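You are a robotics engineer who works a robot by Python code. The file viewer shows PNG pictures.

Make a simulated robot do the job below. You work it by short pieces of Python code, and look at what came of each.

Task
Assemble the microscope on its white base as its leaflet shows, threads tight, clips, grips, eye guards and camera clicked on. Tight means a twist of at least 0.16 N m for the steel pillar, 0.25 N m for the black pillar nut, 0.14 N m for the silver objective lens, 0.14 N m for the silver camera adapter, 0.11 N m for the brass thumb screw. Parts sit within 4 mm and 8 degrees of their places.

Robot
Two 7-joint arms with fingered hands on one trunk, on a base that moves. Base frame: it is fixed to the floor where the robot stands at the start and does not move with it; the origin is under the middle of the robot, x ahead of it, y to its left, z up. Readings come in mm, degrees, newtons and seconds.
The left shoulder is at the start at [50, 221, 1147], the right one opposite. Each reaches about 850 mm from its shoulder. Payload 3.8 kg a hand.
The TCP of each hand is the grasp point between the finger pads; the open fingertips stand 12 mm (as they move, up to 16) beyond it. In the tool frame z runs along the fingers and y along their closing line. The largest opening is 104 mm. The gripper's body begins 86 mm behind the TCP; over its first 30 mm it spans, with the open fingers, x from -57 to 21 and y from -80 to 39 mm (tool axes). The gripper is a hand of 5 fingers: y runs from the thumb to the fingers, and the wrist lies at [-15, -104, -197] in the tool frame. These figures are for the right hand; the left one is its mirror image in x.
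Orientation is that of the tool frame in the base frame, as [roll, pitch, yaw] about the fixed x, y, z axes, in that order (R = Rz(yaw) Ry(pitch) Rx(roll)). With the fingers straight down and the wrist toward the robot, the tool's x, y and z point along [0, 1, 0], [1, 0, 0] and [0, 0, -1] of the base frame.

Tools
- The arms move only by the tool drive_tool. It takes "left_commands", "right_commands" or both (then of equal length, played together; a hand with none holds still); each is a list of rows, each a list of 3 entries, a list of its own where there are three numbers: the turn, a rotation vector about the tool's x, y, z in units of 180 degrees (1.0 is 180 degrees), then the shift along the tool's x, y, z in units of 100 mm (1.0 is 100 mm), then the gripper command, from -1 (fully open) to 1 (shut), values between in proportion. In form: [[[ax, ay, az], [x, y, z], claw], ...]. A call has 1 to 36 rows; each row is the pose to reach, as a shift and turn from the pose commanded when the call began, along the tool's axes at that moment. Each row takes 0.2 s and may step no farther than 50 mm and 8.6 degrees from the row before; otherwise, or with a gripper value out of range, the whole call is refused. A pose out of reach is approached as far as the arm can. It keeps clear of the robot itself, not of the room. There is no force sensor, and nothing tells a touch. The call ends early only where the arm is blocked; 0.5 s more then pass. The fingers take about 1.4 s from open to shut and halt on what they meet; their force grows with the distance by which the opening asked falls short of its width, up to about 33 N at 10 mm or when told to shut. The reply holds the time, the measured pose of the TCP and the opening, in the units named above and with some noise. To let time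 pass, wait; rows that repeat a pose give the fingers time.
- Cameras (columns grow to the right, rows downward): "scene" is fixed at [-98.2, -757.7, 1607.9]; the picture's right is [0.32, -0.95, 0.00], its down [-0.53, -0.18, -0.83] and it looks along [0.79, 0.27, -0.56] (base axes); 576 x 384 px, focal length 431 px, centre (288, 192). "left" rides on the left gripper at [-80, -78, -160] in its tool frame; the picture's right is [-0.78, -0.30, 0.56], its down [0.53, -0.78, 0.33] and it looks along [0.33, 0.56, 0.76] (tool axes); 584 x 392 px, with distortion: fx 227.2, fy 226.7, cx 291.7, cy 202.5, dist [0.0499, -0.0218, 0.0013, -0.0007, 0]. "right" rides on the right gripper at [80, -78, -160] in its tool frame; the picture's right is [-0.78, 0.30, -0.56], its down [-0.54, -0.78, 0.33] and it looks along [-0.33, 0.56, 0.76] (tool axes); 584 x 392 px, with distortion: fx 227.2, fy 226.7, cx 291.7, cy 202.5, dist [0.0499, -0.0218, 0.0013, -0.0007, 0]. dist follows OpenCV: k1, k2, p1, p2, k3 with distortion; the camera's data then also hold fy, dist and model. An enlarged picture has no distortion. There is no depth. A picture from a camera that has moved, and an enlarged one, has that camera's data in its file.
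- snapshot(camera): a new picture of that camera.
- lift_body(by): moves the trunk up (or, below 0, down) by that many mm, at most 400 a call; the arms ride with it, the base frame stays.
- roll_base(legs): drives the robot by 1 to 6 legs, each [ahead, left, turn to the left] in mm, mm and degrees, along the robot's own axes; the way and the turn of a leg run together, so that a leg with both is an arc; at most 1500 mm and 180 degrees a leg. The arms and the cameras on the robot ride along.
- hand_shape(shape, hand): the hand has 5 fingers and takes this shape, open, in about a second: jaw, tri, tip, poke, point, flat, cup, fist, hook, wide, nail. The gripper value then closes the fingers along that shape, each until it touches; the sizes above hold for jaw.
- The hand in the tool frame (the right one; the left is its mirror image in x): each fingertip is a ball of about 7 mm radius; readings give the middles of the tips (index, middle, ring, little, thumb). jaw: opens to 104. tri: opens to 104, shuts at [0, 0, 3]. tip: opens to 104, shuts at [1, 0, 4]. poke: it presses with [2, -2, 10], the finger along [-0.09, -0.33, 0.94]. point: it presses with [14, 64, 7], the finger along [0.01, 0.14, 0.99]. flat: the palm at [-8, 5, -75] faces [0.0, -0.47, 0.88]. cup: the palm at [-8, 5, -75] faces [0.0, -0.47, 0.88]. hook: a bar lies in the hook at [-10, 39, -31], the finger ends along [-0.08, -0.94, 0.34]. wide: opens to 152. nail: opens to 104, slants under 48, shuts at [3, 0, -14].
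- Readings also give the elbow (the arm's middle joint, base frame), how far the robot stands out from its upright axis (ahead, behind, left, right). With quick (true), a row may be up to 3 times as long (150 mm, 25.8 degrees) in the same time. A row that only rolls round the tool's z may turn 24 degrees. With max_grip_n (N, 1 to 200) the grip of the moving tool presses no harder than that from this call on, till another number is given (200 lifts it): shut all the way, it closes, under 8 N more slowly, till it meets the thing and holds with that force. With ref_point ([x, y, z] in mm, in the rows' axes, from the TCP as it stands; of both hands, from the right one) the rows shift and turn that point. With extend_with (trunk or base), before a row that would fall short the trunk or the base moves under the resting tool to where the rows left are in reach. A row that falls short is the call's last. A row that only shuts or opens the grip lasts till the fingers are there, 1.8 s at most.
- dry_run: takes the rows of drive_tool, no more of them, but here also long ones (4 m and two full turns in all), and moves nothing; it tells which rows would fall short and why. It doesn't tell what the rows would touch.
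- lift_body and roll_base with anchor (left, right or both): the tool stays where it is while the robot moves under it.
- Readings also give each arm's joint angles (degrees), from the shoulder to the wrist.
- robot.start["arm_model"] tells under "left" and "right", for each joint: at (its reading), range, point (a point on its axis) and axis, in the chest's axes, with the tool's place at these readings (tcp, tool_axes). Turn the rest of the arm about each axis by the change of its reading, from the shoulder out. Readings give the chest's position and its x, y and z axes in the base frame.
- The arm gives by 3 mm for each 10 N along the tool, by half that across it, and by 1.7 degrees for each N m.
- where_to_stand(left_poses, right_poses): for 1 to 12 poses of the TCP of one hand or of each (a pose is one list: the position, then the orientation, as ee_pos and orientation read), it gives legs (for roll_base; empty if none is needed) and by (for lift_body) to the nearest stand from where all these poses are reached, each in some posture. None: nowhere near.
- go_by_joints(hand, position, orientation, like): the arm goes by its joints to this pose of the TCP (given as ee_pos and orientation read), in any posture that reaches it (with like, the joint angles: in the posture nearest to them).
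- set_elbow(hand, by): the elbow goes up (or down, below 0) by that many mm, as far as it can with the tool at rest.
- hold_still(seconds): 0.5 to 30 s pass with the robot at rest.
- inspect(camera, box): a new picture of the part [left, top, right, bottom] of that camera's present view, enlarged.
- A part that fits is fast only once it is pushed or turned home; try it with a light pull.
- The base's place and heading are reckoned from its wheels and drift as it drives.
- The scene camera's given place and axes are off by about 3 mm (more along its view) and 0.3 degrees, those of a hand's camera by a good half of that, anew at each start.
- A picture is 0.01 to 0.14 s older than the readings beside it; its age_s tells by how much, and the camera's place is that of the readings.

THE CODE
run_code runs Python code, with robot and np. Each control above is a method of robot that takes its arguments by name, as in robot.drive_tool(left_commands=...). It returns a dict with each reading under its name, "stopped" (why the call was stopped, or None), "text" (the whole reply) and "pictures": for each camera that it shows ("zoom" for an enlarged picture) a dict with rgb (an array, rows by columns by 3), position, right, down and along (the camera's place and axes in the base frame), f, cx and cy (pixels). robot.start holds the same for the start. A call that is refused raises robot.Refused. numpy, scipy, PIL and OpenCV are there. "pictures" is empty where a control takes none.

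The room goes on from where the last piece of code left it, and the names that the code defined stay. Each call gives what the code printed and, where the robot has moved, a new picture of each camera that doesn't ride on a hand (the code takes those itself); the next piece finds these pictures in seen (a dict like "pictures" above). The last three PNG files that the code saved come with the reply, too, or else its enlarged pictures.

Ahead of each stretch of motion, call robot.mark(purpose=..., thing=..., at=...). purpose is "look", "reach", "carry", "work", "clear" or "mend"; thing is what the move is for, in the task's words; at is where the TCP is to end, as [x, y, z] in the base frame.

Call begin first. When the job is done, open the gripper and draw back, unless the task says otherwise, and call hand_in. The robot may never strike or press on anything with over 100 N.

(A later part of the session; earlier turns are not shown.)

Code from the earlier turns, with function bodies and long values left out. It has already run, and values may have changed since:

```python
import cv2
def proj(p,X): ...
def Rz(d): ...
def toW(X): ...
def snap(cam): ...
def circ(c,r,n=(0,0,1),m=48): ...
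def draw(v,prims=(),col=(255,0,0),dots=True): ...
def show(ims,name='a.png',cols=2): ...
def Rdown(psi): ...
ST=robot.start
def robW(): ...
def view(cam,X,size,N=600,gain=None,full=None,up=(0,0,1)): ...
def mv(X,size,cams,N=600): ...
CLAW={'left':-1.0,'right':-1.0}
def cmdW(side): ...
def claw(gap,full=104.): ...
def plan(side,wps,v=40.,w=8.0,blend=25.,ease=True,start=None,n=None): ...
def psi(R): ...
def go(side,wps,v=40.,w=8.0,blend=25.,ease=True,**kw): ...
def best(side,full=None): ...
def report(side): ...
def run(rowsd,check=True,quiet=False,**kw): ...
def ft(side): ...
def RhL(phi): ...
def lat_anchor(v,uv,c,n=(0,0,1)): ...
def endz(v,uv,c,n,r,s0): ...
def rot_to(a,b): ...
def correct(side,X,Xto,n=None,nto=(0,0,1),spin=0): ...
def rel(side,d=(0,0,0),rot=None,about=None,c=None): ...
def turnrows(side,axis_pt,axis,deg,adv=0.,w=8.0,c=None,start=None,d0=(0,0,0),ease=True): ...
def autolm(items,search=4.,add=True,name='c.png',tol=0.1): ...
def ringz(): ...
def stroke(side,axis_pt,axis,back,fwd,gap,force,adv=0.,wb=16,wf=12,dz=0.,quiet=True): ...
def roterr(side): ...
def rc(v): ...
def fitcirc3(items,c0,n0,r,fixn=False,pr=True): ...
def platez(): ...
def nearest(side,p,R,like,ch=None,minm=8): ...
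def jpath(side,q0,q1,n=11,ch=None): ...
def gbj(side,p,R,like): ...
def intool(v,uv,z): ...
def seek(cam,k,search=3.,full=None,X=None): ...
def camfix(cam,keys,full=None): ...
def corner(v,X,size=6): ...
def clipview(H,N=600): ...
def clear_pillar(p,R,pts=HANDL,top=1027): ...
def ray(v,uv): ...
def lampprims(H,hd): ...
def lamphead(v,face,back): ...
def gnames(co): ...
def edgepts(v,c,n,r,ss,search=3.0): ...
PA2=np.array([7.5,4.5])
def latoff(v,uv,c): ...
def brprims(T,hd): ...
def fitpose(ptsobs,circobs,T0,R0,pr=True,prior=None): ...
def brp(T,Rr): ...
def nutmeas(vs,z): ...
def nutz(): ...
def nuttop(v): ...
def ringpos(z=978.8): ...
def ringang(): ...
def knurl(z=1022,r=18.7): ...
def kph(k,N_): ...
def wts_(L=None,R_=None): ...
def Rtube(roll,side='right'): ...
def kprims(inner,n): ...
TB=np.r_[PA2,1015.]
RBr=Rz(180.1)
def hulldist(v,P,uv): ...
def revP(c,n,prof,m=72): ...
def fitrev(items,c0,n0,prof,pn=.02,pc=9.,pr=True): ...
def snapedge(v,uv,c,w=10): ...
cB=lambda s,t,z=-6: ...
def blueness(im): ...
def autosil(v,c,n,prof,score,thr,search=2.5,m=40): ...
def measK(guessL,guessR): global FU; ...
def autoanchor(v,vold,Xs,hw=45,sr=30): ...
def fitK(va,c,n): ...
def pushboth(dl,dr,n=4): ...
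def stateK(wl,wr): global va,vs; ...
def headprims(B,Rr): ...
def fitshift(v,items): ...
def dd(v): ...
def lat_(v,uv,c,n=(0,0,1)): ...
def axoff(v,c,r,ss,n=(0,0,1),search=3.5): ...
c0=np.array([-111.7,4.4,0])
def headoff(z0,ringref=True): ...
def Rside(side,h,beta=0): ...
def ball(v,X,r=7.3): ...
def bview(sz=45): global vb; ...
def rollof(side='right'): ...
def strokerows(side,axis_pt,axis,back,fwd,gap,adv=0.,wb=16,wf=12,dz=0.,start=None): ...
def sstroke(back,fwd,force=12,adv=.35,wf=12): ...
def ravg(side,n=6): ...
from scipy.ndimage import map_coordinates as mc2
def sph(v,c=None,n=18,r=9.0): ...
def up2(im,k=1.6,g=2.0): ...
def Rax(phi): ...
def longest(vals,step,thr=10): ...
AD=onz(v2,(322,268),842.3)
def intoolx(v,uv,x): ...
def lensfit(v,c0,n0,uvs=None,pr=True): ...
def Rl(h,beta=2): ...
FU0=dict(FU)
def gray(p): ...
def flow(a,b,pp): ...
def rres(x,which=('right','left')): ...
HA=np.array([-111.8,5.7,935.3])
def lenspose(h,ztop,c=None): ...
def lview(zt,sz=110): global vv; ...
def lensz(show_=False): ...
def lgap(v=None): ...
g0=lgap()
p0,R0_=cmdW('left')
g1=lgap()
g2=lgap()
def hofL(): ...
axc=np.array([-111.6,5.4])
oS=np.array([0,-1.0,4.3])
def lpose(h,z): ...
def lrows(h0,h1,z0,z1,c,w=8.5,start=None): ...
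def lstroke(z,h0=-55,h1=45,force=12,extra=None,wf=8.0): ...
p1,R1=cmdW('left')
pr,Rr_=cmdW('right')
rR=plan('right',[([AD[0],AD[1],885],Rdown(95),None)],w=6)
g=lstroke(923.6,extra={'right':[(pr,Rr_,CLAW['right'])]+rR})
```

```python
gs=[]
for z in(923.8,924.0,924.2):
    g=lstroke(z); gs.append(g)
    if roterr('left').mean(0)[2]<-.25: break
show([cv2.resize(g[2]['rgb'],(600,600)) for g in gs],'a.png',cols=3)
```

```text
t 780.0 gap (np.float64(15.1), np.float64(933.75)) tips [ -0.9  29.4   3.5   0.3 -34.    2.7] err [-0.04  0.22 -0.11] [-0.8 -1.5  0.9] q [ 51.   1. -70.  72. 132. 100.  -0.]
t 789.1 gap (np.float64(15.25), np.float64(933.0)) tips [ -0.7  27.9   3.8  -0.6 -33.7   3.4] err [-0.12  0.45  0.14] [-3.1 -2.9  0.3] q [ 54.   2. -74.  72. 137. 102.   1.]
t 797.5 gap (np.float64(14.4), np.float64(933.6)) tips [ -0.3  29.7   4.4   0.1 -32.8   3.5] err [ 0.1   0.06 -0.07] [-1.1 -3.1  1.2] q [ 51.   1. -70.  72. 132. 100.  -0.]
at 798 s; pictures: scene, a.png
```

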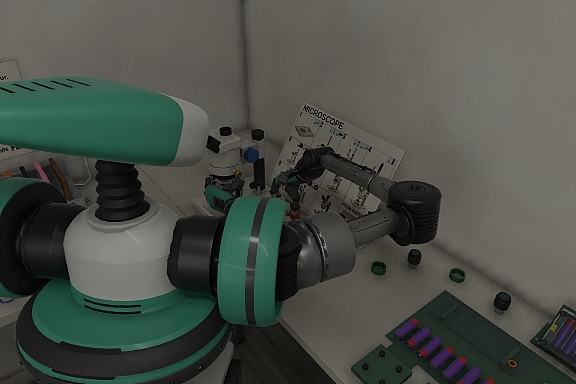

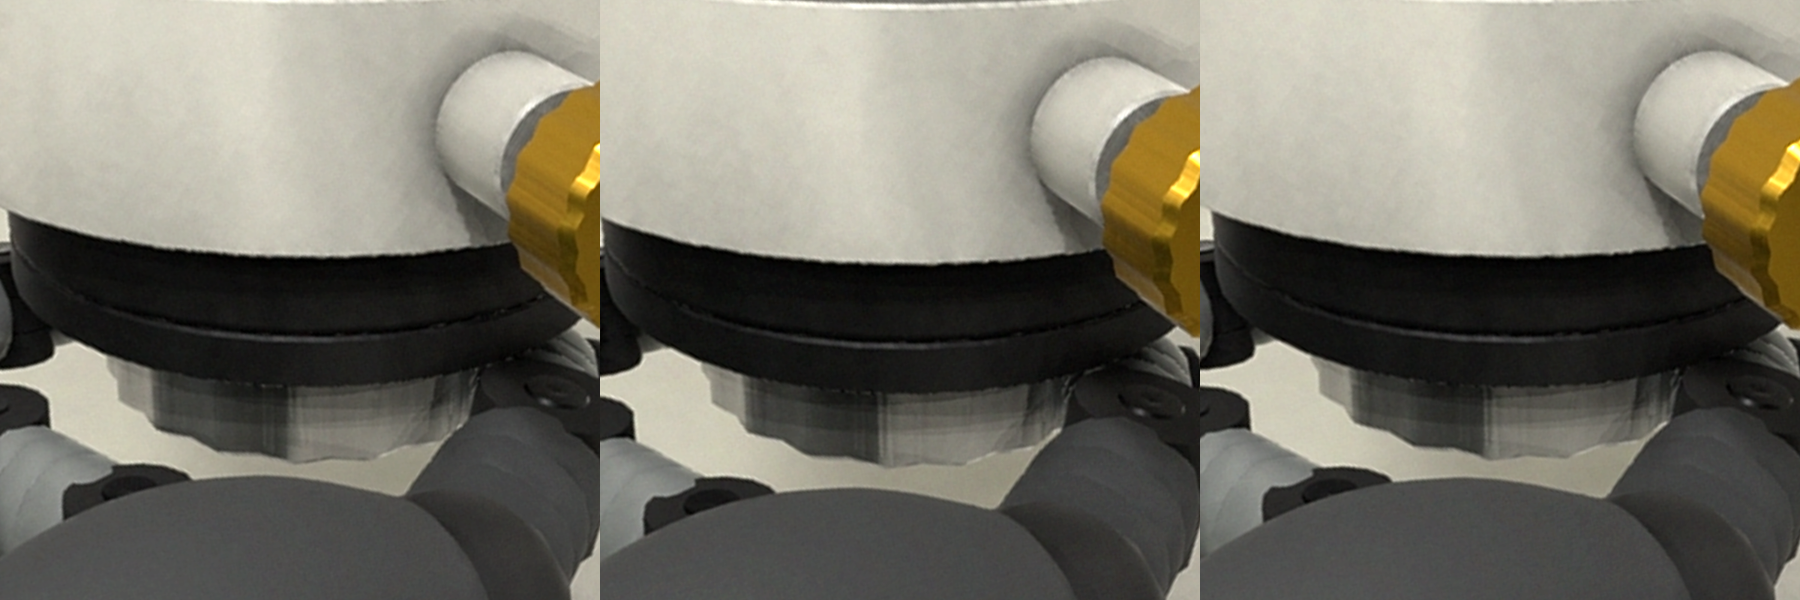

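```python
def ringb():
    v=view('scene',[-112,4,1000],170,N=900); o=axoff(v,c0,46,[990,1000,1010],search=4); return np.median(o,0).round(2), round(-(np.median(o,0).sum()/2+.3)/.473,1)
print('ring',ringb())
gs=[]
for z in(924.2,924.3,924.4):
    g=lstroke(z); gs.append(g); print('ring',ringb())
    if roterr('left').mean(0)[2]<-.3: break
show([cv2.resize(g[2]['rgb'],(600,600)) for g in gs],'a.png',cols=3)
```

```text
ring (array([-44.81,  46.56]), np.float64(-2.5))
t 806.4 gap (np.float64(14.35), np.float64(934.0)) tips [  1.1  27.4   4.1  -1.  -33.8   2.9] err [-0.01  0.33 -0.37] [-2.7 -3.4  1.1] q [ 51.   1. -70.  73. 132. 100.  -1.]
ring (array([-44.81,  47.11]), np.float64(-3.1))
at 806 s; pictures: scene, a.png
```

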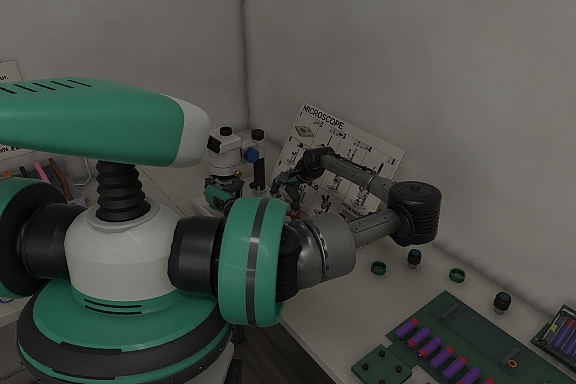

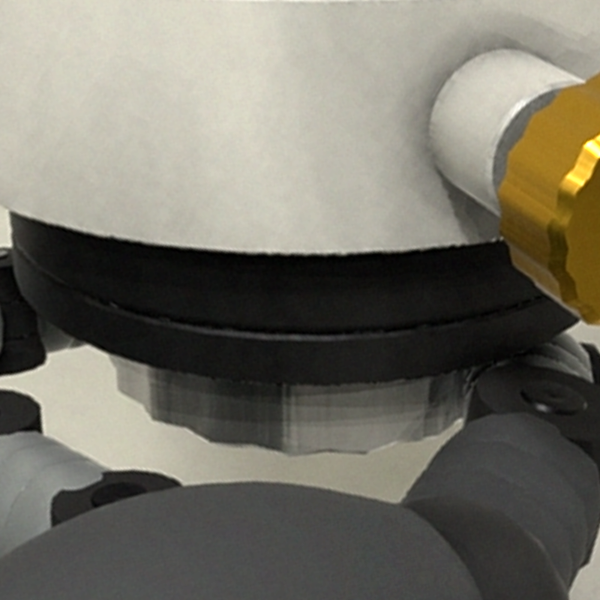

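```python
def lstroke(z,h0=-55,h1=45,force=12,lead=(1.8,3.0),wf=8.0):
    p,R=cmdW('left'); h=hofL()
    rows=[(p,R,claw(63))]+lrows(h,h0,p[2],z,claw(63)); rows.append((rows[-1][0],rows[-1][1],1.0)); fw=lrows(h0,h1,z,z+.3,1.0,w=wf)
    fw=[(p_+np.r_[lead,0]*np.clip((psi(R_)-90+20)/65,0,1),R_,c_) for p_,R_,c_ in fw]
    run({'left':rows+fw},max_grip_n=force,quiet=True); g=lgap()
    print('t',ST['t'],'gap',g[:2],'tips',ft('left')[[0,1,2,9,10,11]],'err',roterr('left').mean(0).round(2),(best('left')[0]-cmdW('left')[0]).round(1),'q',np.round(ST['left_joint angles']),'ring',ringb()[1]); return g
gs=[]
for z in(924.3,924.4):
    g=lstroke(z); gs.append(g)
    if roterr('left').mean(0)[2]<-.4: break
show([cv2.resize(g[2]['rgb'],(600,600)) for g in gs],'a.png',cols=3)
```

```text
t 815.2 gap (np.float64(11.05), np.float64(937.95)) tips [  0.   28.3   3.9  -1.4 -34.3   2.8] err [ 0.12  0.18 -0.66] [-5.  -5.9  0.1] q [ 50.   1. -70.  73. 131.  99.  -1.] ring -4.3
at 815 s; pictures: scene, a.png
```

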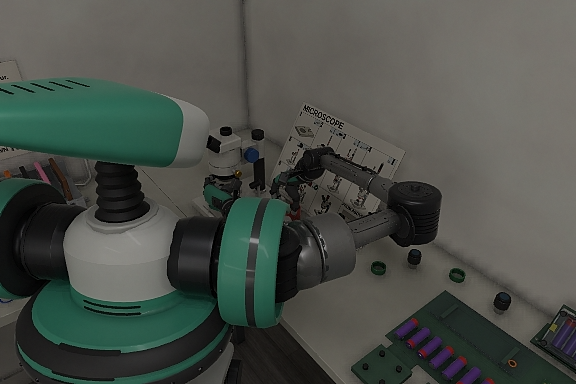

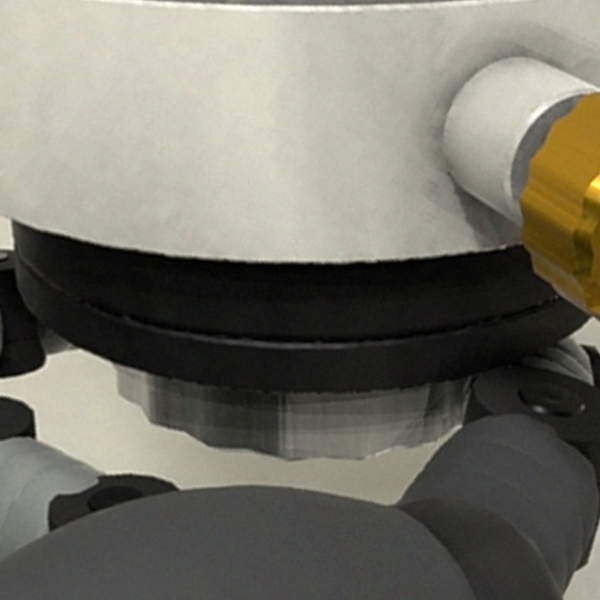

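```python
FU={c:snap(c) for c in ['left','right','scene']}
show([view('scene',HA+[0,-20,-10],220,N=900,full=FU['scene']),view('right',[-110,-60,870],260,N=900,full=FU['right'])],'a.png')
show([up2(FU['left']['rgb']),up2(FU['right']['rgb'])],'b.png'); report('left'); print(ST['text'][:900], toW(ST['left_elbow']))
```

```text
left t=815.2 cmd [-113.55    6.07  924.6 ] psi 135.0 | read [-4.09 -6.78  1.6 ] cam [-5.19 -5.51 -0.09] fk [-3.27 -6.81  2.73] rot [ 0.09  0.23 -0.64] gap 45.8 q [50.5, 1.1, -69.5, 72.7, 131.3, 99.4, -0.8] [' [210.0, -100.0]']
t: 815.2
left_ee_pos: [872.7, -227.1, 926.2]
left_orientation: [175.3, 87.8, -173.6]
left_finger_gap: 45.8
left_shape: tip
left_fingertips: [[0.0, 28.3, 3.9], [9.4, -1.9, -57.6], [24.4, -2.8, -64.5], [36.7, -5.2, -69.9], [-1.4, -34.3, 2.8]]
left_joint angles: [50.5, 1.1, -69.5, 72.7, 131.3, 99.4, -0.8]
left_elbow: [480.8, -122.4, 939.4]
right_ee_pos: [843.1, -429.3, 885.8]
right_orientation: [-180.0, 0.4, 151.4]
right_finger_gap: 49.5
right_shape: tri
right_fingertips: [[9.3, 31.4, 3.9], [-8.3, 32.1, 3.3], [-26.3, -6.9, -54.9], [-35.9, -8.0, -62.6], [0.1, -31.9, 2.3]]
right_joint angles: [93.8, 57.6, -95.5, 98.0, 94.2, -45.1, -13.1]
right_elbow: [584.9, -767.4, 1130.7]
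left joints allow a turn about the tool's z of: [210.0, -100.0]
trunk travel left (down, up): [-228.0, 229.0]
robot x, y, heading: [272.9, -362.8, 11.2]
stands out: [633.0, 379.0, 349.0, 521.0]
chest position: [278.4, -367 [-502.76 -128.1   939.4 ]
at 815 s; pictures: a.png, b.png
```

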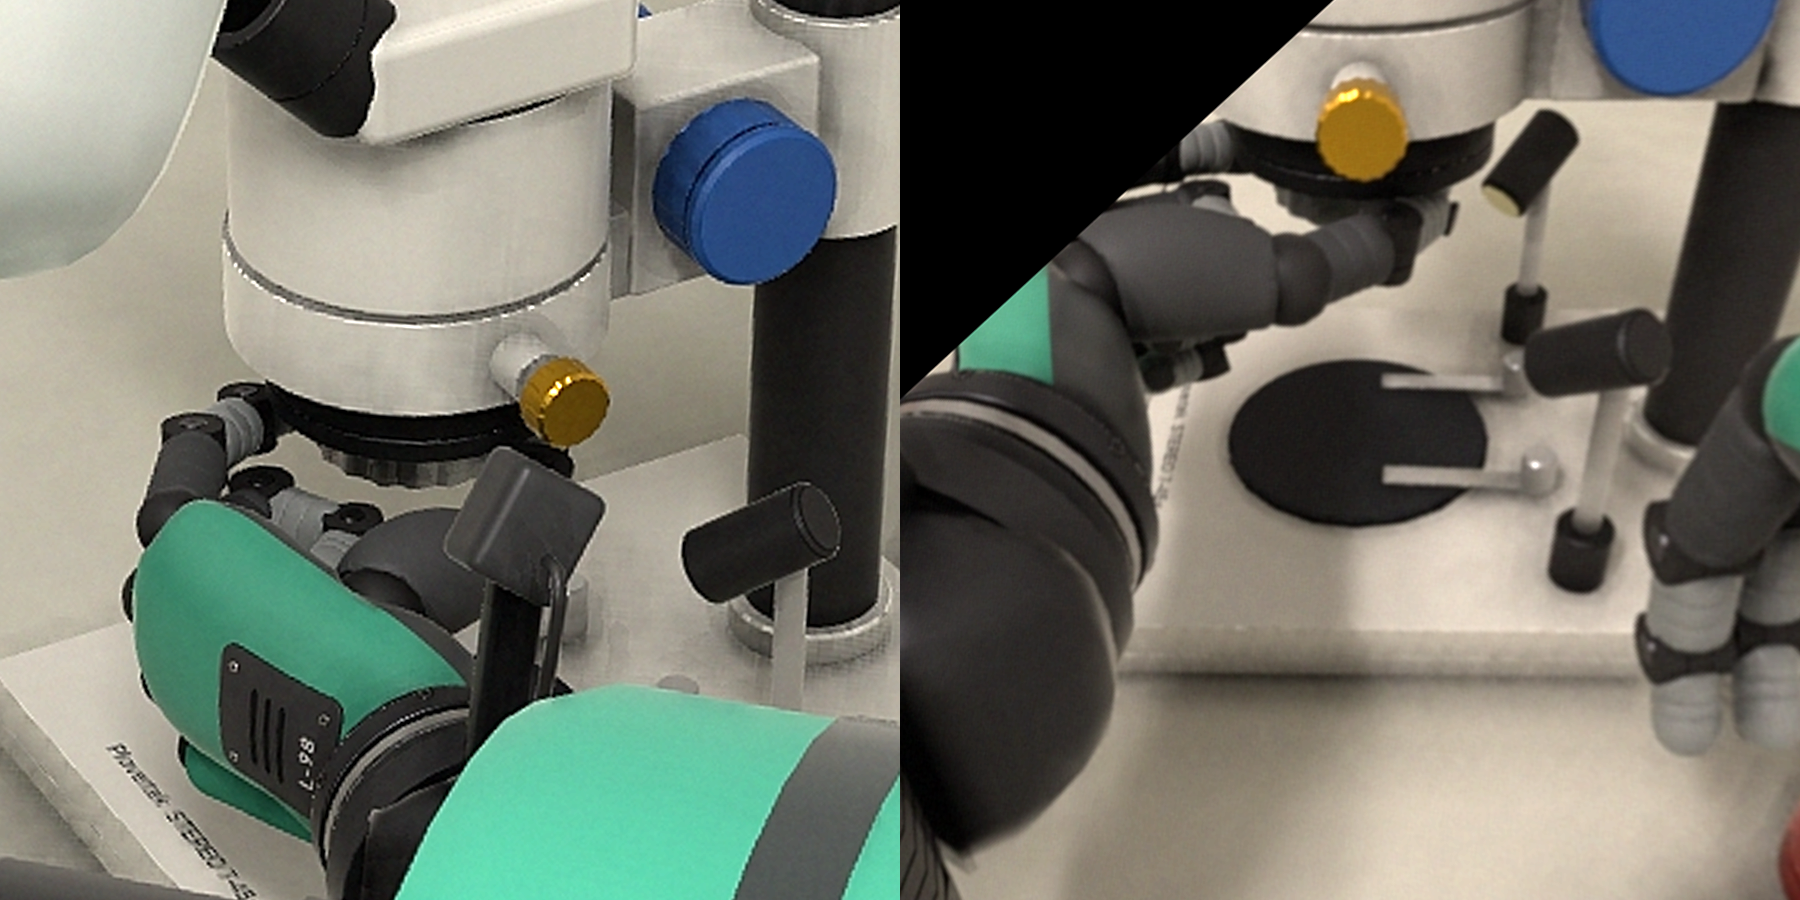

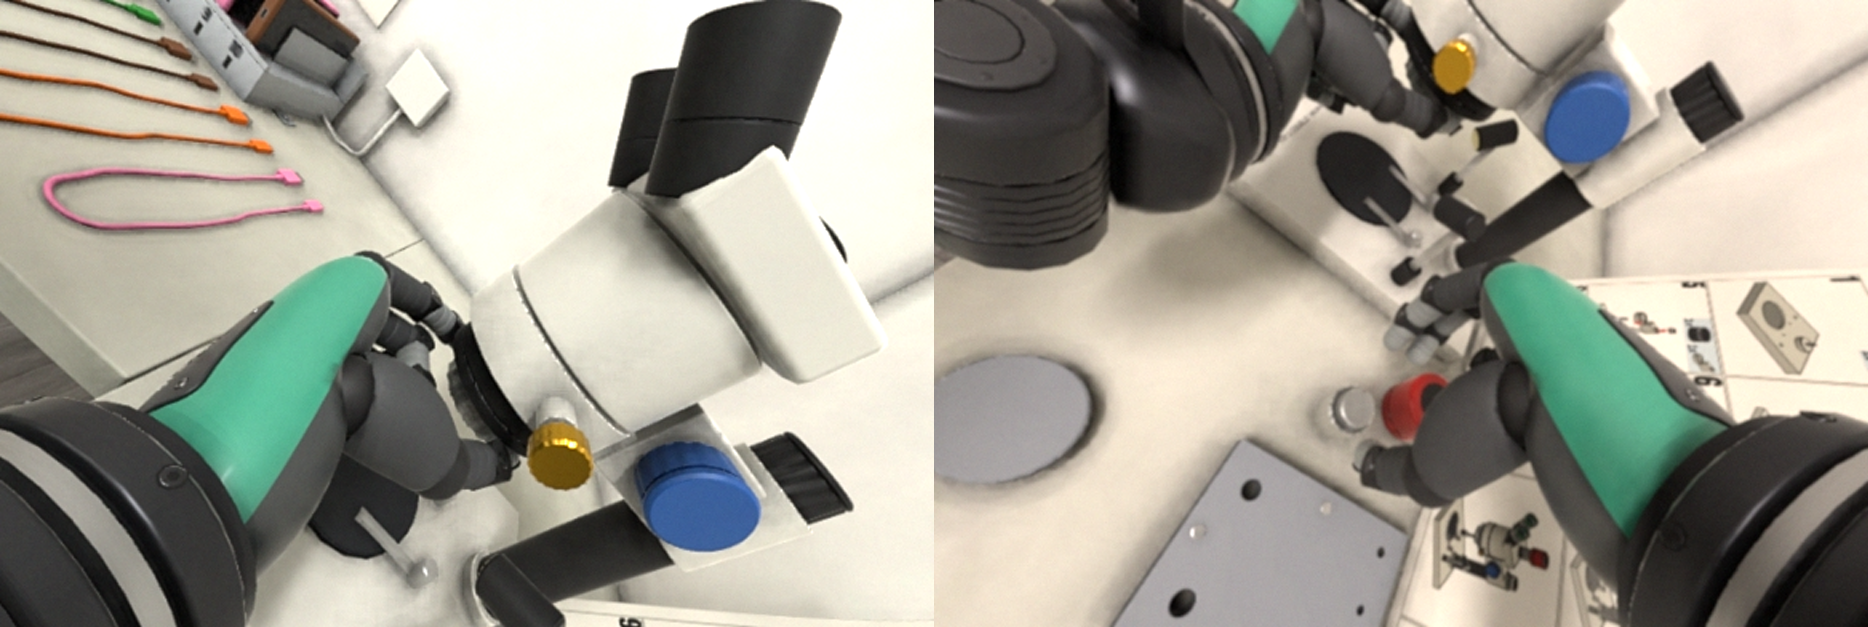

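```python
def lat_axis(v,c,r,zs,search=5):
    o=axoff(v,np.r_[c[:2],0],r,zs,search=search); return o.round(1).tolist()
def scope():
    FU.update({c:snap(c) for c in ['left','right','scene']})
    for cam in('scene','right'):
        v=view(cam,[7.5,4.5,935],240,N=1200,full=FU[cam]); print(cam,'sleeve',lat_axis(v,PA2,18.7,[865,890,915,940]),'tube',lat_axis(v,PA2,22,[975,1000]),'nut',lat_axis(v,PA2,19,[1022,1028]))
    v1=view('scene',[-70,0,900],330,N=900,full=FU['scene']); v2=view('right',[-70,0,900],330,N=900,full=FU['right'])
    show([draw(v,brp(TB,RBr)+[circ([-112,4.4,828],38,[0,0,1]),circ([-45,72,825.1],8,[0,0,1]),circ([-44,-64,825.1],8,[0,0,1])]) for v in(v1,v2)],'a.png')
scope(); print(robW())
a_=FU0['scene']['rgb']; 
import json,glob
fs=sorted(glob.glob('pics/*_zoom.json'),key=lambda s:int(s.split('/')[1].split('_')[0])); print(len(fs))
```

```text
scene sleeve [[-17.6, 17.8], [-17.7, 17.6], [-17.7, 17.7], [-21.0, 17.8]] tube [[-17.3, 22.3], [-17.0, 22.2]] nut [[-18.3, 19.0], [-18.3, 19.1]]
right sleeve [[-23.6, 23.6], [-13.7, 21.4], [-13.9, 21.4], [-13.7, 21.4]] tube [[-22.7, 26.1], [-25.6, 26.1]] nut [[-15.0, 22.2], [-14.9, 22.2]]
[-544.76 -443.14   44.46]
744
at 815 s; pictures: a.png
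```

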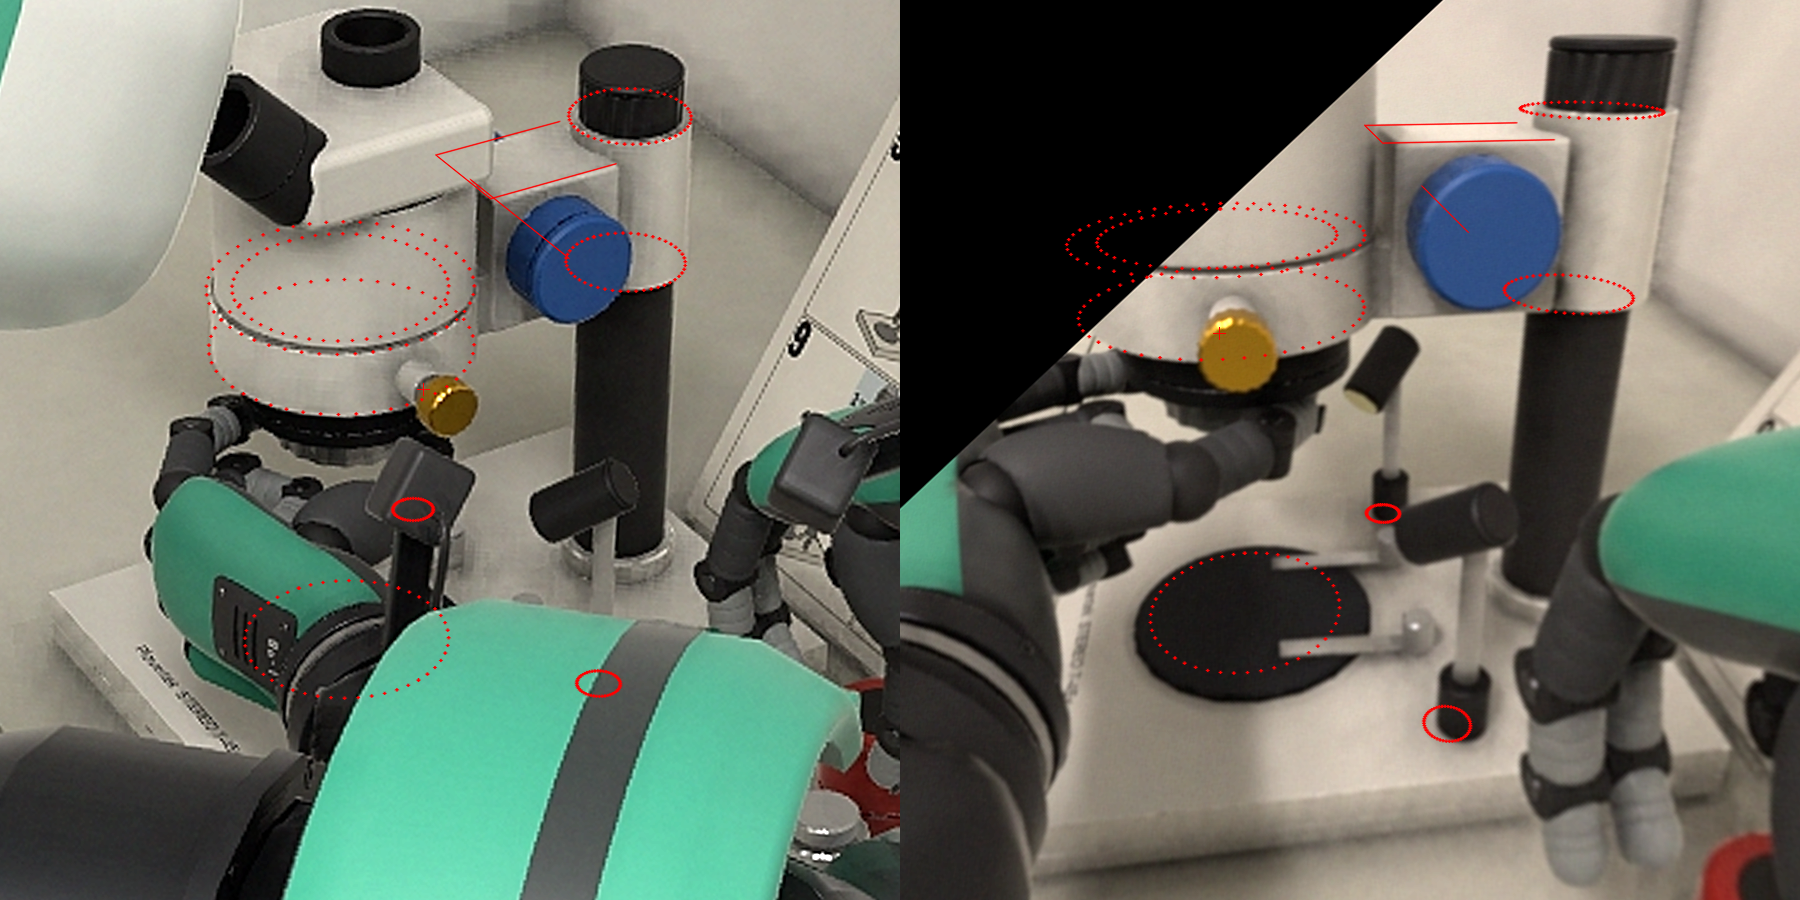

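```python
p0,R0_=cmdW('left'); pn=lpose(45,924.6)[0]
run({'left':[(pn+[-1,-2,0],R0_,1.0)]}); print(ringb(),ft('left')[[0,1,2,9,10,11]])
run({'left':[(pn+[-1,-2,0],R0_,claw(63))]}); print(ringb(),ft('left')[[0,1,2,9,10,11]])
scope()
```

```text
left t=815.9 cmd [-116.35    1.07  924.6 ] psi 135.0 | read [-1.8  -2.47  0.8 ] cam [-2.06 -2.95  0.36] fk [-1.88 -2.92  1.34] rot [-0.05  0.42 -0.44] gap 45.2 q [50.3, 0.9, -69.4, 73.1, 131.2, 99.9, -1.4] [' [210.0, -100.0]']
(array([-43.92,  47.31]), np.float64(-4.2)) [  0.   28.3   3.9  -1.4 -34.3   2.8]
left t=817.4 cmd [-116.35    1.07  924.6 ] psi 135.0 | read [-1.19  0.44  0.1 ] cam [-1.92 -1.29 -0.41] fk [-1.22 -1.28  1.2 ] rot [ 0.06  0.25 -0.11] gap 65.6 q [50.5, 0.7, -69.4, 72.5, 131.1, 100.0, -0.9] [' [210.0, -100.0]']
(array([-44.11,  47.31]), np.float64(-4.0)) [  0.   38.6   3.9   0.  -40.    3.3]
scene sleeve [[-17.4, 17.8], [-17.7, 17.6], [-17.7, 17.7], [-22.3, 17.8]] tube [[-17.0, 22.3], [-17.9, 22.2]] nut [[-18.3, 19.0], [-18.3, 19.1]]
right sleeve [[-22.9, 23.6], [-14.3, 20.7], [-14.1, 21.0], [-14.3, 20.8]] tube [[-19.7, 25.8], [-25.2, 25.6]] nut [[-15.3, 21.8], [-15.4, 21.6]]
at 817 s; pictures: scene, a.png
```

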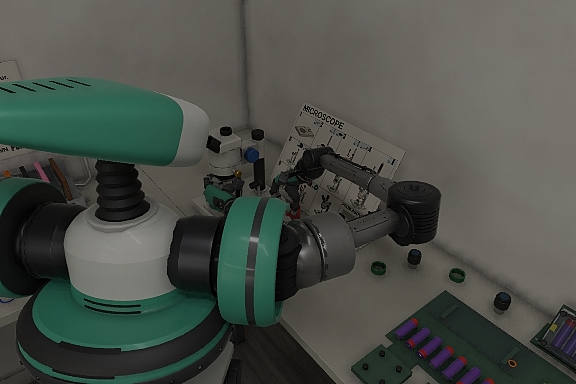

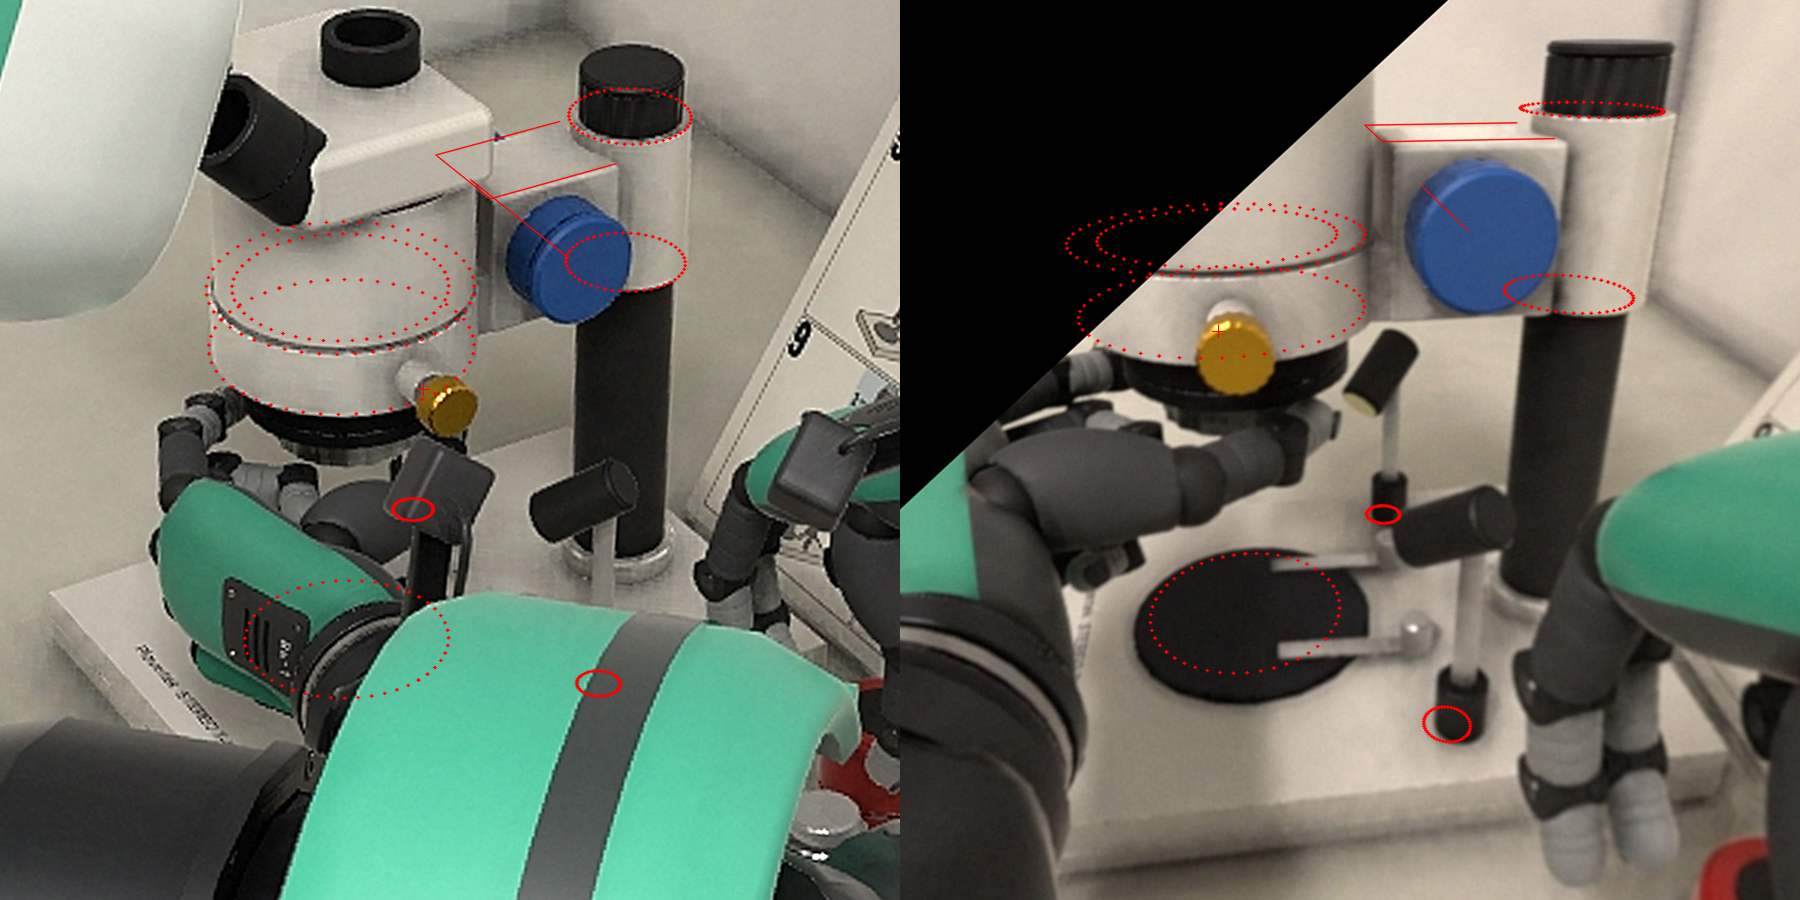

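```python
HA0=HA.copy(); HA=np.array([-111.7,0.4,935.0])
g=lgap(); print(g[:2])
vv=mv(HA+[0,0,-8],80,['scene','right'],N=800)
def lp(zb): return [circ(HA,37.5,[0,0,1]),circ([HA[0],HA[1],zb],26.8,[0,0,1])]
show([draw(v,lp(921)) for v in [g[2]]+vv],'a.png')
```

```text
(np.float64(14.05), np.float64(934.55))
at 817 s; pictures: a.png
```

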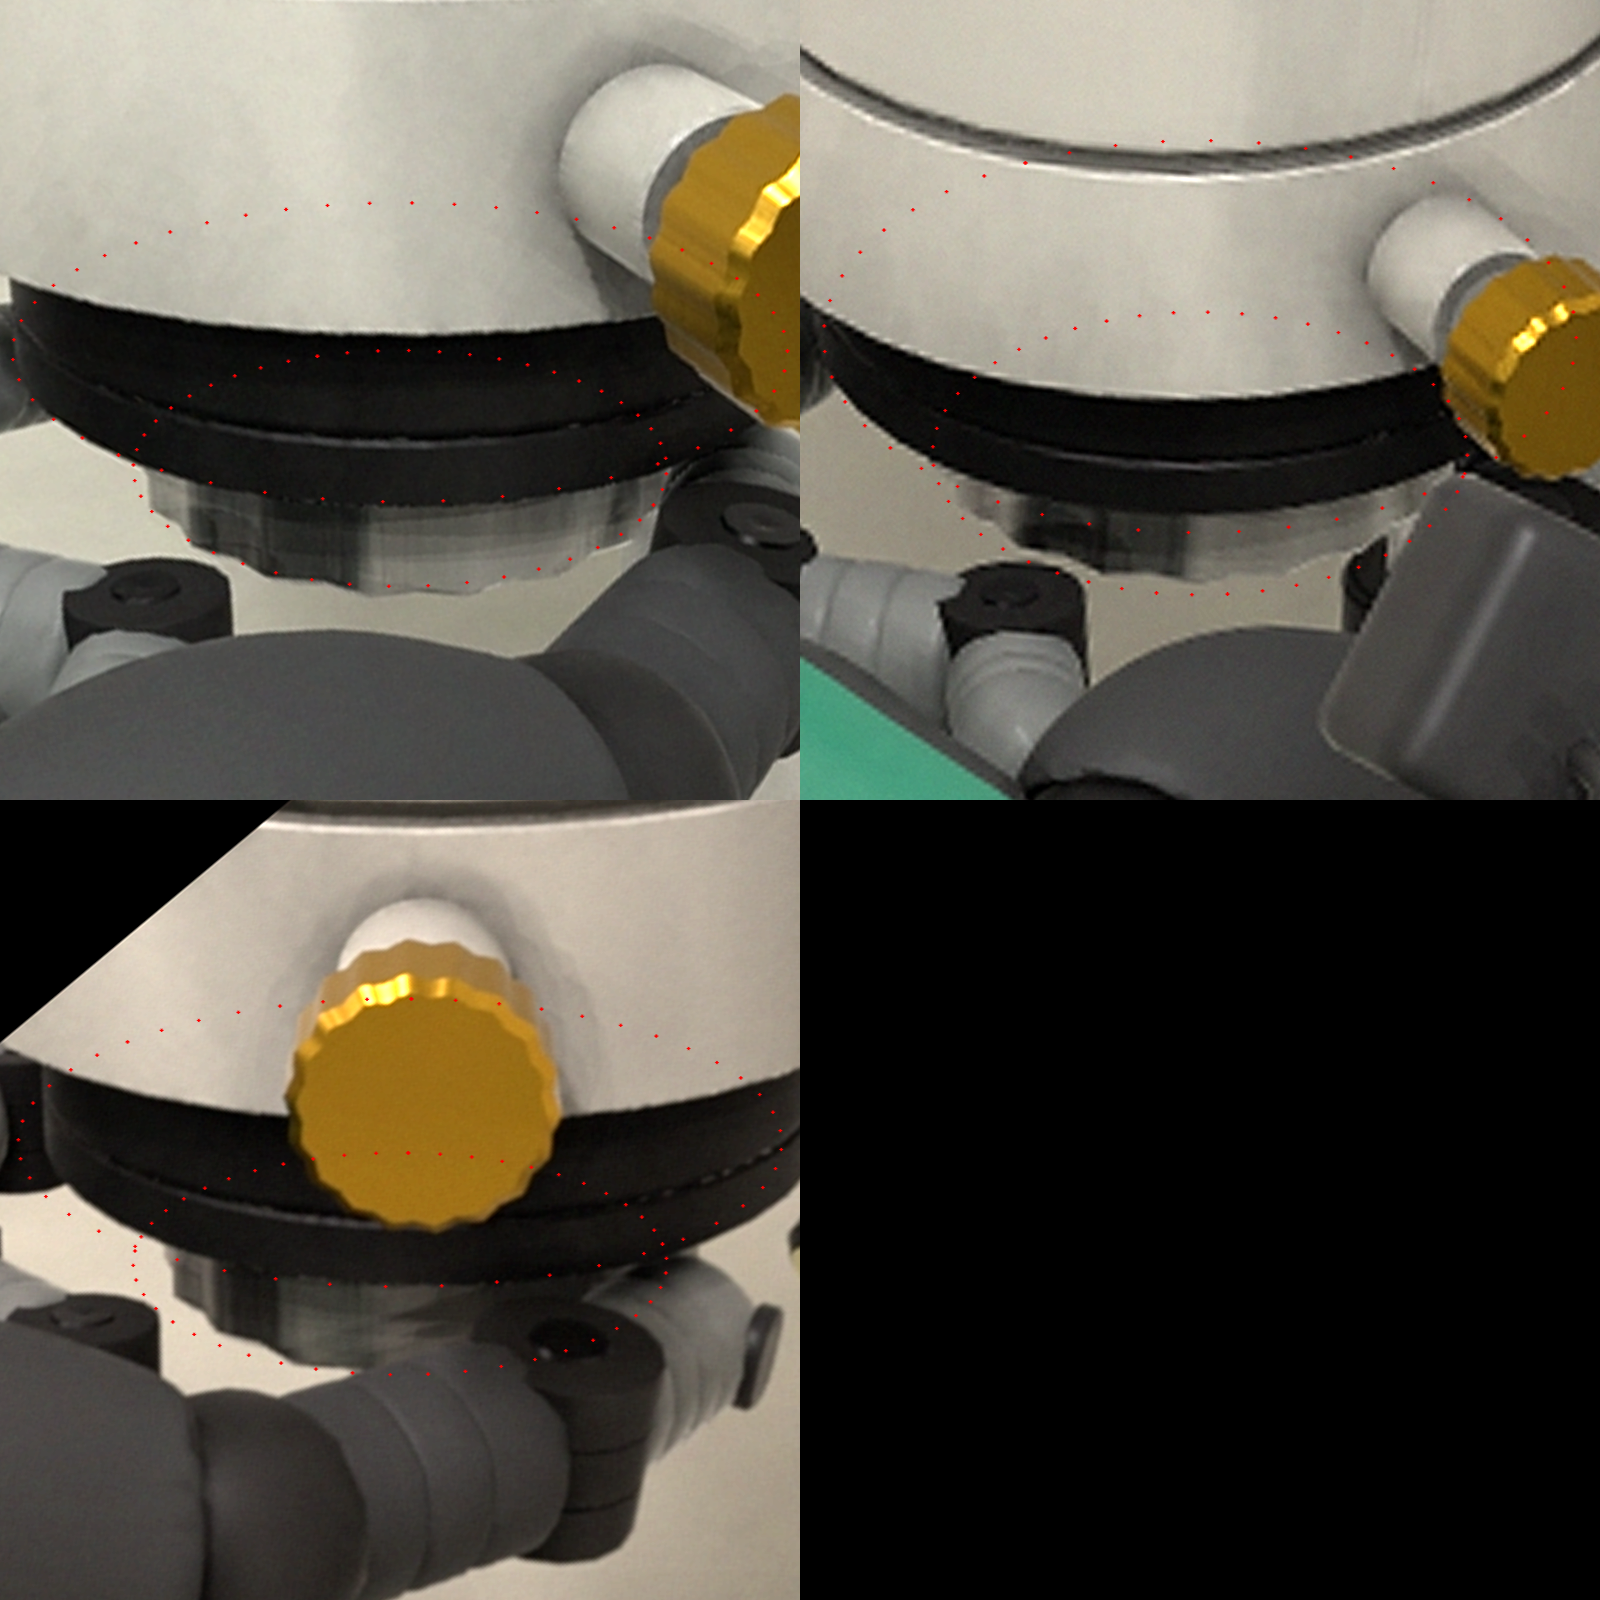

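```python
v=view('scene',HA0+[0,0,-8],110,N=900); v2=view('scene',[-112,4,1000],170,N=900)
show([draw(v,[circ(HA0,37.5,[0,0,1])]),draw(v2,headprims(c0+[0,0,934.5],Rz(180.1)))],'a.png')
```

```text
at 817 s; pictures: a.png
```

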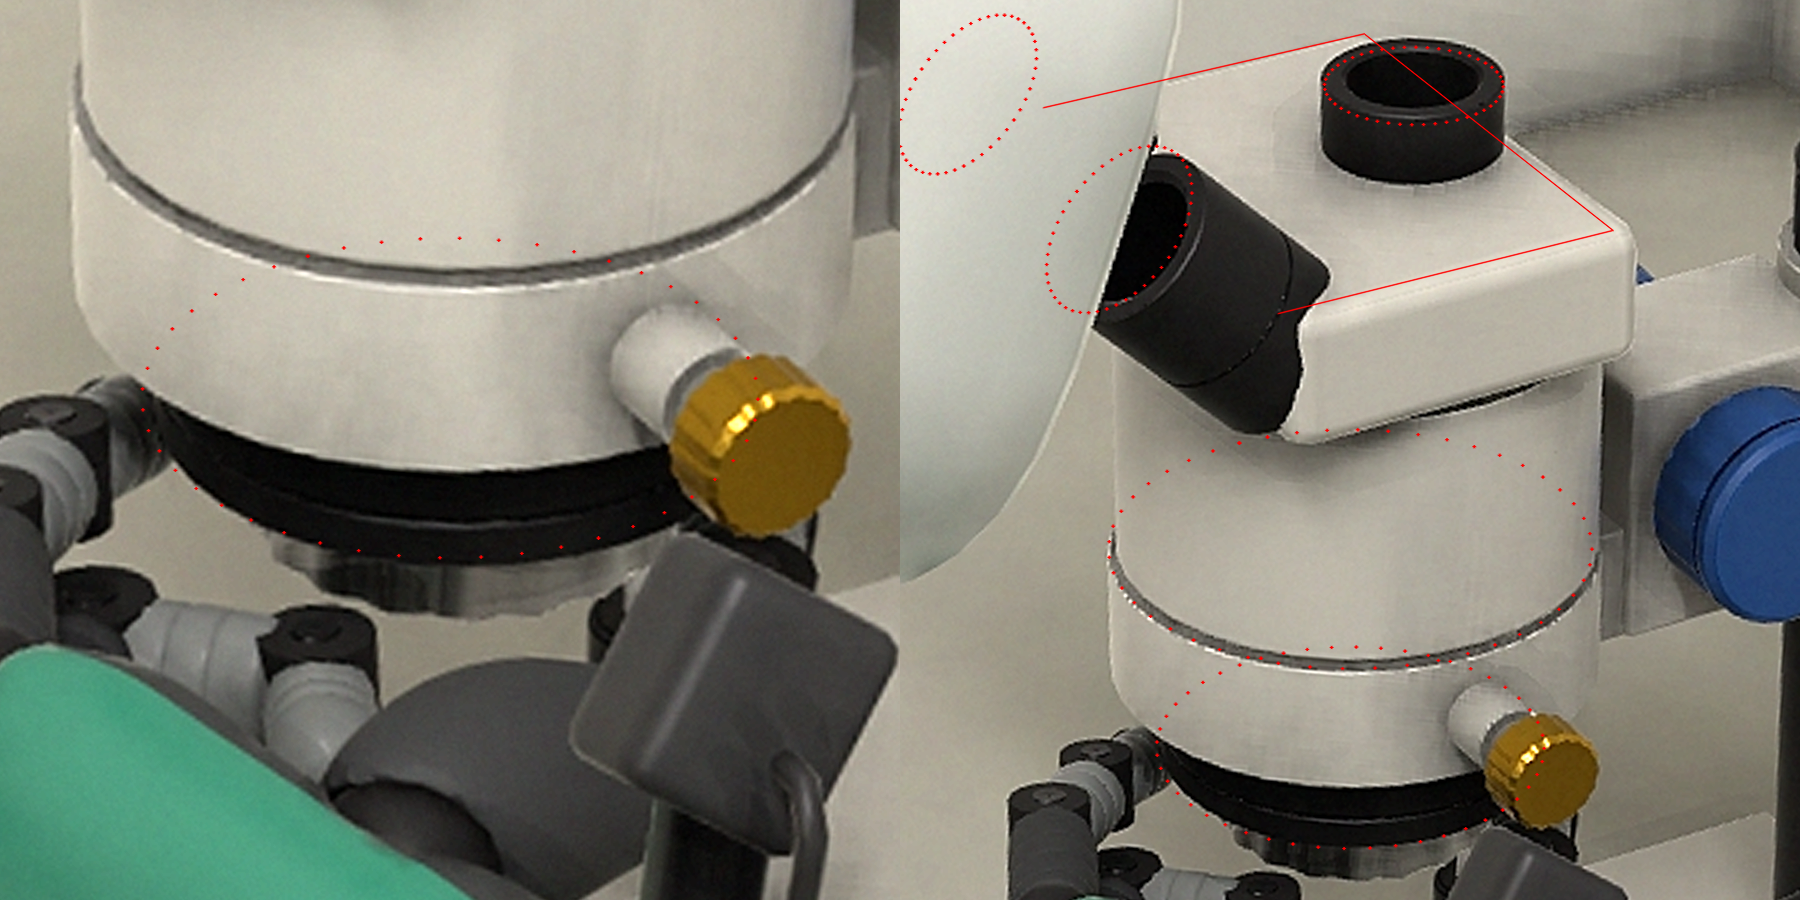

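```python
def ringb():
    v=view('scene',[-112,4,1000],170,N=900); o=axoff(v,c0,47,[968,971,974],search=3.5); m=np.median(o,0); return round(-(m.sum()/2)/.473,1),m.round(1)
print(ringb())
HA=np.array([-111.7,1.6,935.0]); axc=np.array([-111.4,1.8])
def lrep(): print('t',ST['t'],'h',round(hofL()),'tips',ft('left')[[0,1,2,9,10,11]],'err',roterr('left').mean(0).round(2),(best('left')[0]-cmdW('left')[0]).round(1),'q',np.round(ST['left_joint angles']),'ring',ringb())
p,R=cmdW('left'); rows=lrows(45,-52,p[2],924.6,claw(63)); rows.append((rows[-1][0],rows[-1][1],1.0))
run({'left':rows},max_grip_n=12,quiet=True); lrep()
def lfwd(h0,h1,z,d0,d1,w=7.5):
    fw=lrows(h0,h1,z,z+.1,1.0,w=w); fw=[(p_+np.r_[0,d0+(d1-d0)*(psi(R_)-90-h0)/(h1-h0),0],R_,c_) for p_,R_,c_ in fw]; run({'left':fw},quiet=True); lrep()
lfwd(-52,-5,924.6,0,2); g=lgap(); print(g[:2])
```

```text
(np.float64(-2.7), array([-43.6,  46.1]))
t 822.3 h -52 tips [  0.1  33.8   4.8  -0.3 -30.9   2.8] err [-0.03  0.15 -0.01] [-0.8 -1.3  0.2] q [  84.   36. -109.   69.   44.   36.  126.] ring (np.float64(-0.2), array([-46.2,  46.3]))
t 824.5 h -5 tips [ -0.2  31.4   4.7  -0.3 -30.9   2.8] err [-0.11  0.14  0.18] [-0.5 -0.4  0.6] q [ 56.  37. -78.  99. 140.  49.   9.] ring (np.float64(1.2), array([-45.1,  44. ]))
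(np.float64(14.1), np.float64(933.75))
at 825 s; pictures: scene, 2554_zoom.png, 2560_zoom.png, 2562_zoom.png
```

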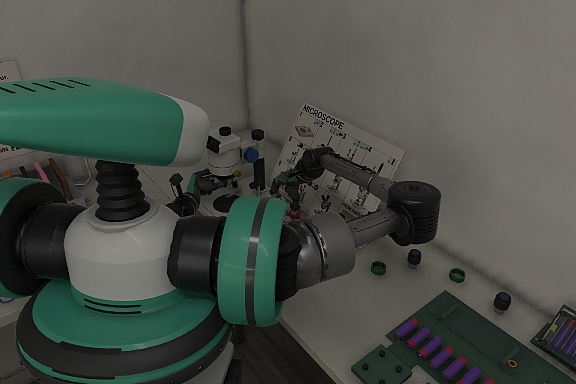

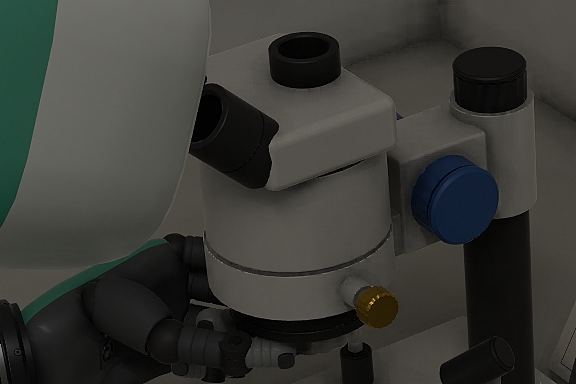

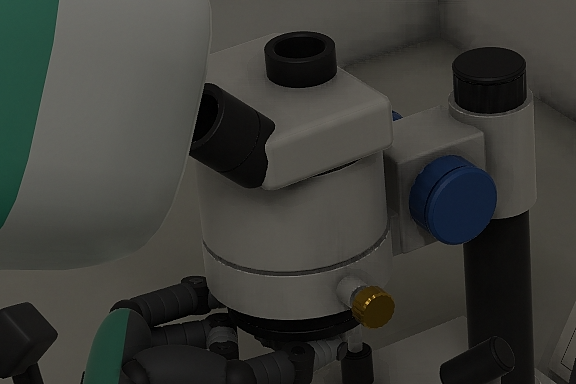

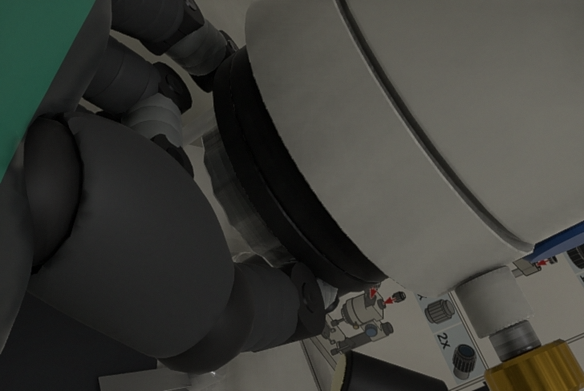

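```python
def brass(v):
    im=v['rgb'].astype(float); m=((im[...,0]-im[...,2])/(im.sum(2)+20)>.25); ys,xs=np.nonzero(m); return np.percentile(xs,1)*.5+np.percentile(xs,99)*.5
x817=brass(v)
def ringb():
    w=view('scene',HA0+[0,0,-8],110,N=900); return round(2.1-(brass(w)-x817)/8.55/1.027,1)
print(ringb())
axc=np.array([-111.4,3.8]); HA=np.array([-111.7,4.4,935.0])
lfwd(-5,42,924.7,0,.5); g=lgap(); print(g[:2]); show([g[2]],'a.png')
```

```text
3.9
t 826.4 h 42 tips [ -0.2  31.4   4.7  -0.4 -31.5   3. ] err [-0.07  0.23 -0.08] [-0.9 -0.4  0.7] q [ 53.   4. -73.  76. 136. 100.   0.] ring 4.3
(np.float64(14.05), np.float64(934.4))
at 826 s; pictures: scene, a.png
```

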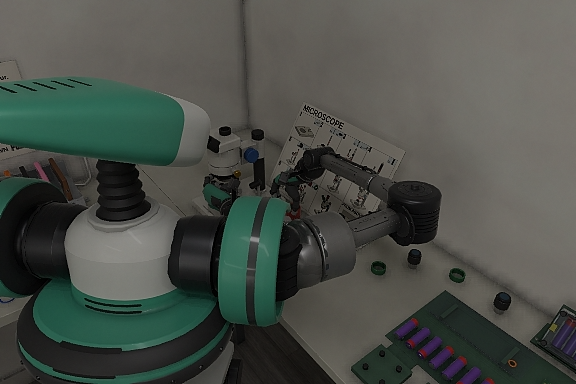

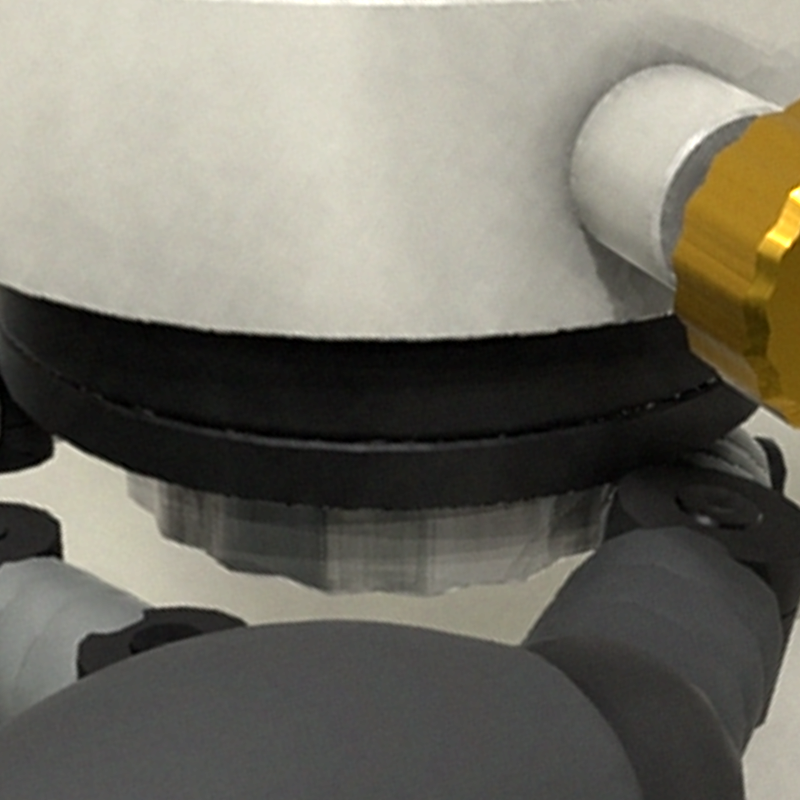

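```python
def lstroke(z,h0=-52,h1=42,force=12,wf=7.5):
    global axc
    rb=ringb(); axc=np.array([-111.3,rb+.3]); d1=np.clip(4.6-rb,-1.5,1.5)
    p,R=cmdW('left'); h=hofL()
    rows=[(p,R,claw(63))]+lrows(h,h0,p[2],z,claw(63)); rows.append((rows[-1][0],rows[-1][1],1.0)); fw=lrows(h0,h1,z,z+.2,1.0,w=wf)
    fw=[(p_+np.r_[0,d1*(psi(R_)-90-h0)/(h1-h0),0],R_,c_) for p_,R_,c_ in fw]
    run({'left':rows+fw},max_grip_n=force,quiet=True); g=lgap(); print('gap',g[:2],end=' '); lrep(); return g
gs=[]
for z in(924.8,925.0):
    g=lstroke(z); gs.append(g)
    if roterr('left').mean(0)[2]<-.3: break
show([g[2] for g in gs],'a.png')
```

```text
gap (np.float64(13.75), np.float64(933.4)) t 834.7 h 42 tips [ -0.2  30.2   3.7  -0.4 -31.5   3. ] err [0.06 0.13 0.05] [-1.9 -2.1  0.7] q [ 48.   2. -67.  75. 129.  96.  -3.] ring 4.1
gap (np.float64(13.6), np.float64(934.55)) t 843.0 h 42 tips [ -0.2  30.2   3.7  -0.4 -31.5   3. ] err [ 0.01  0.2  -0.16] [-0.8 -0.4  1.2] q [ 47.   2. -66.  75. 127.  95.  -3.] ring 5.2
at 843 s; pictures: scene, a.png
```

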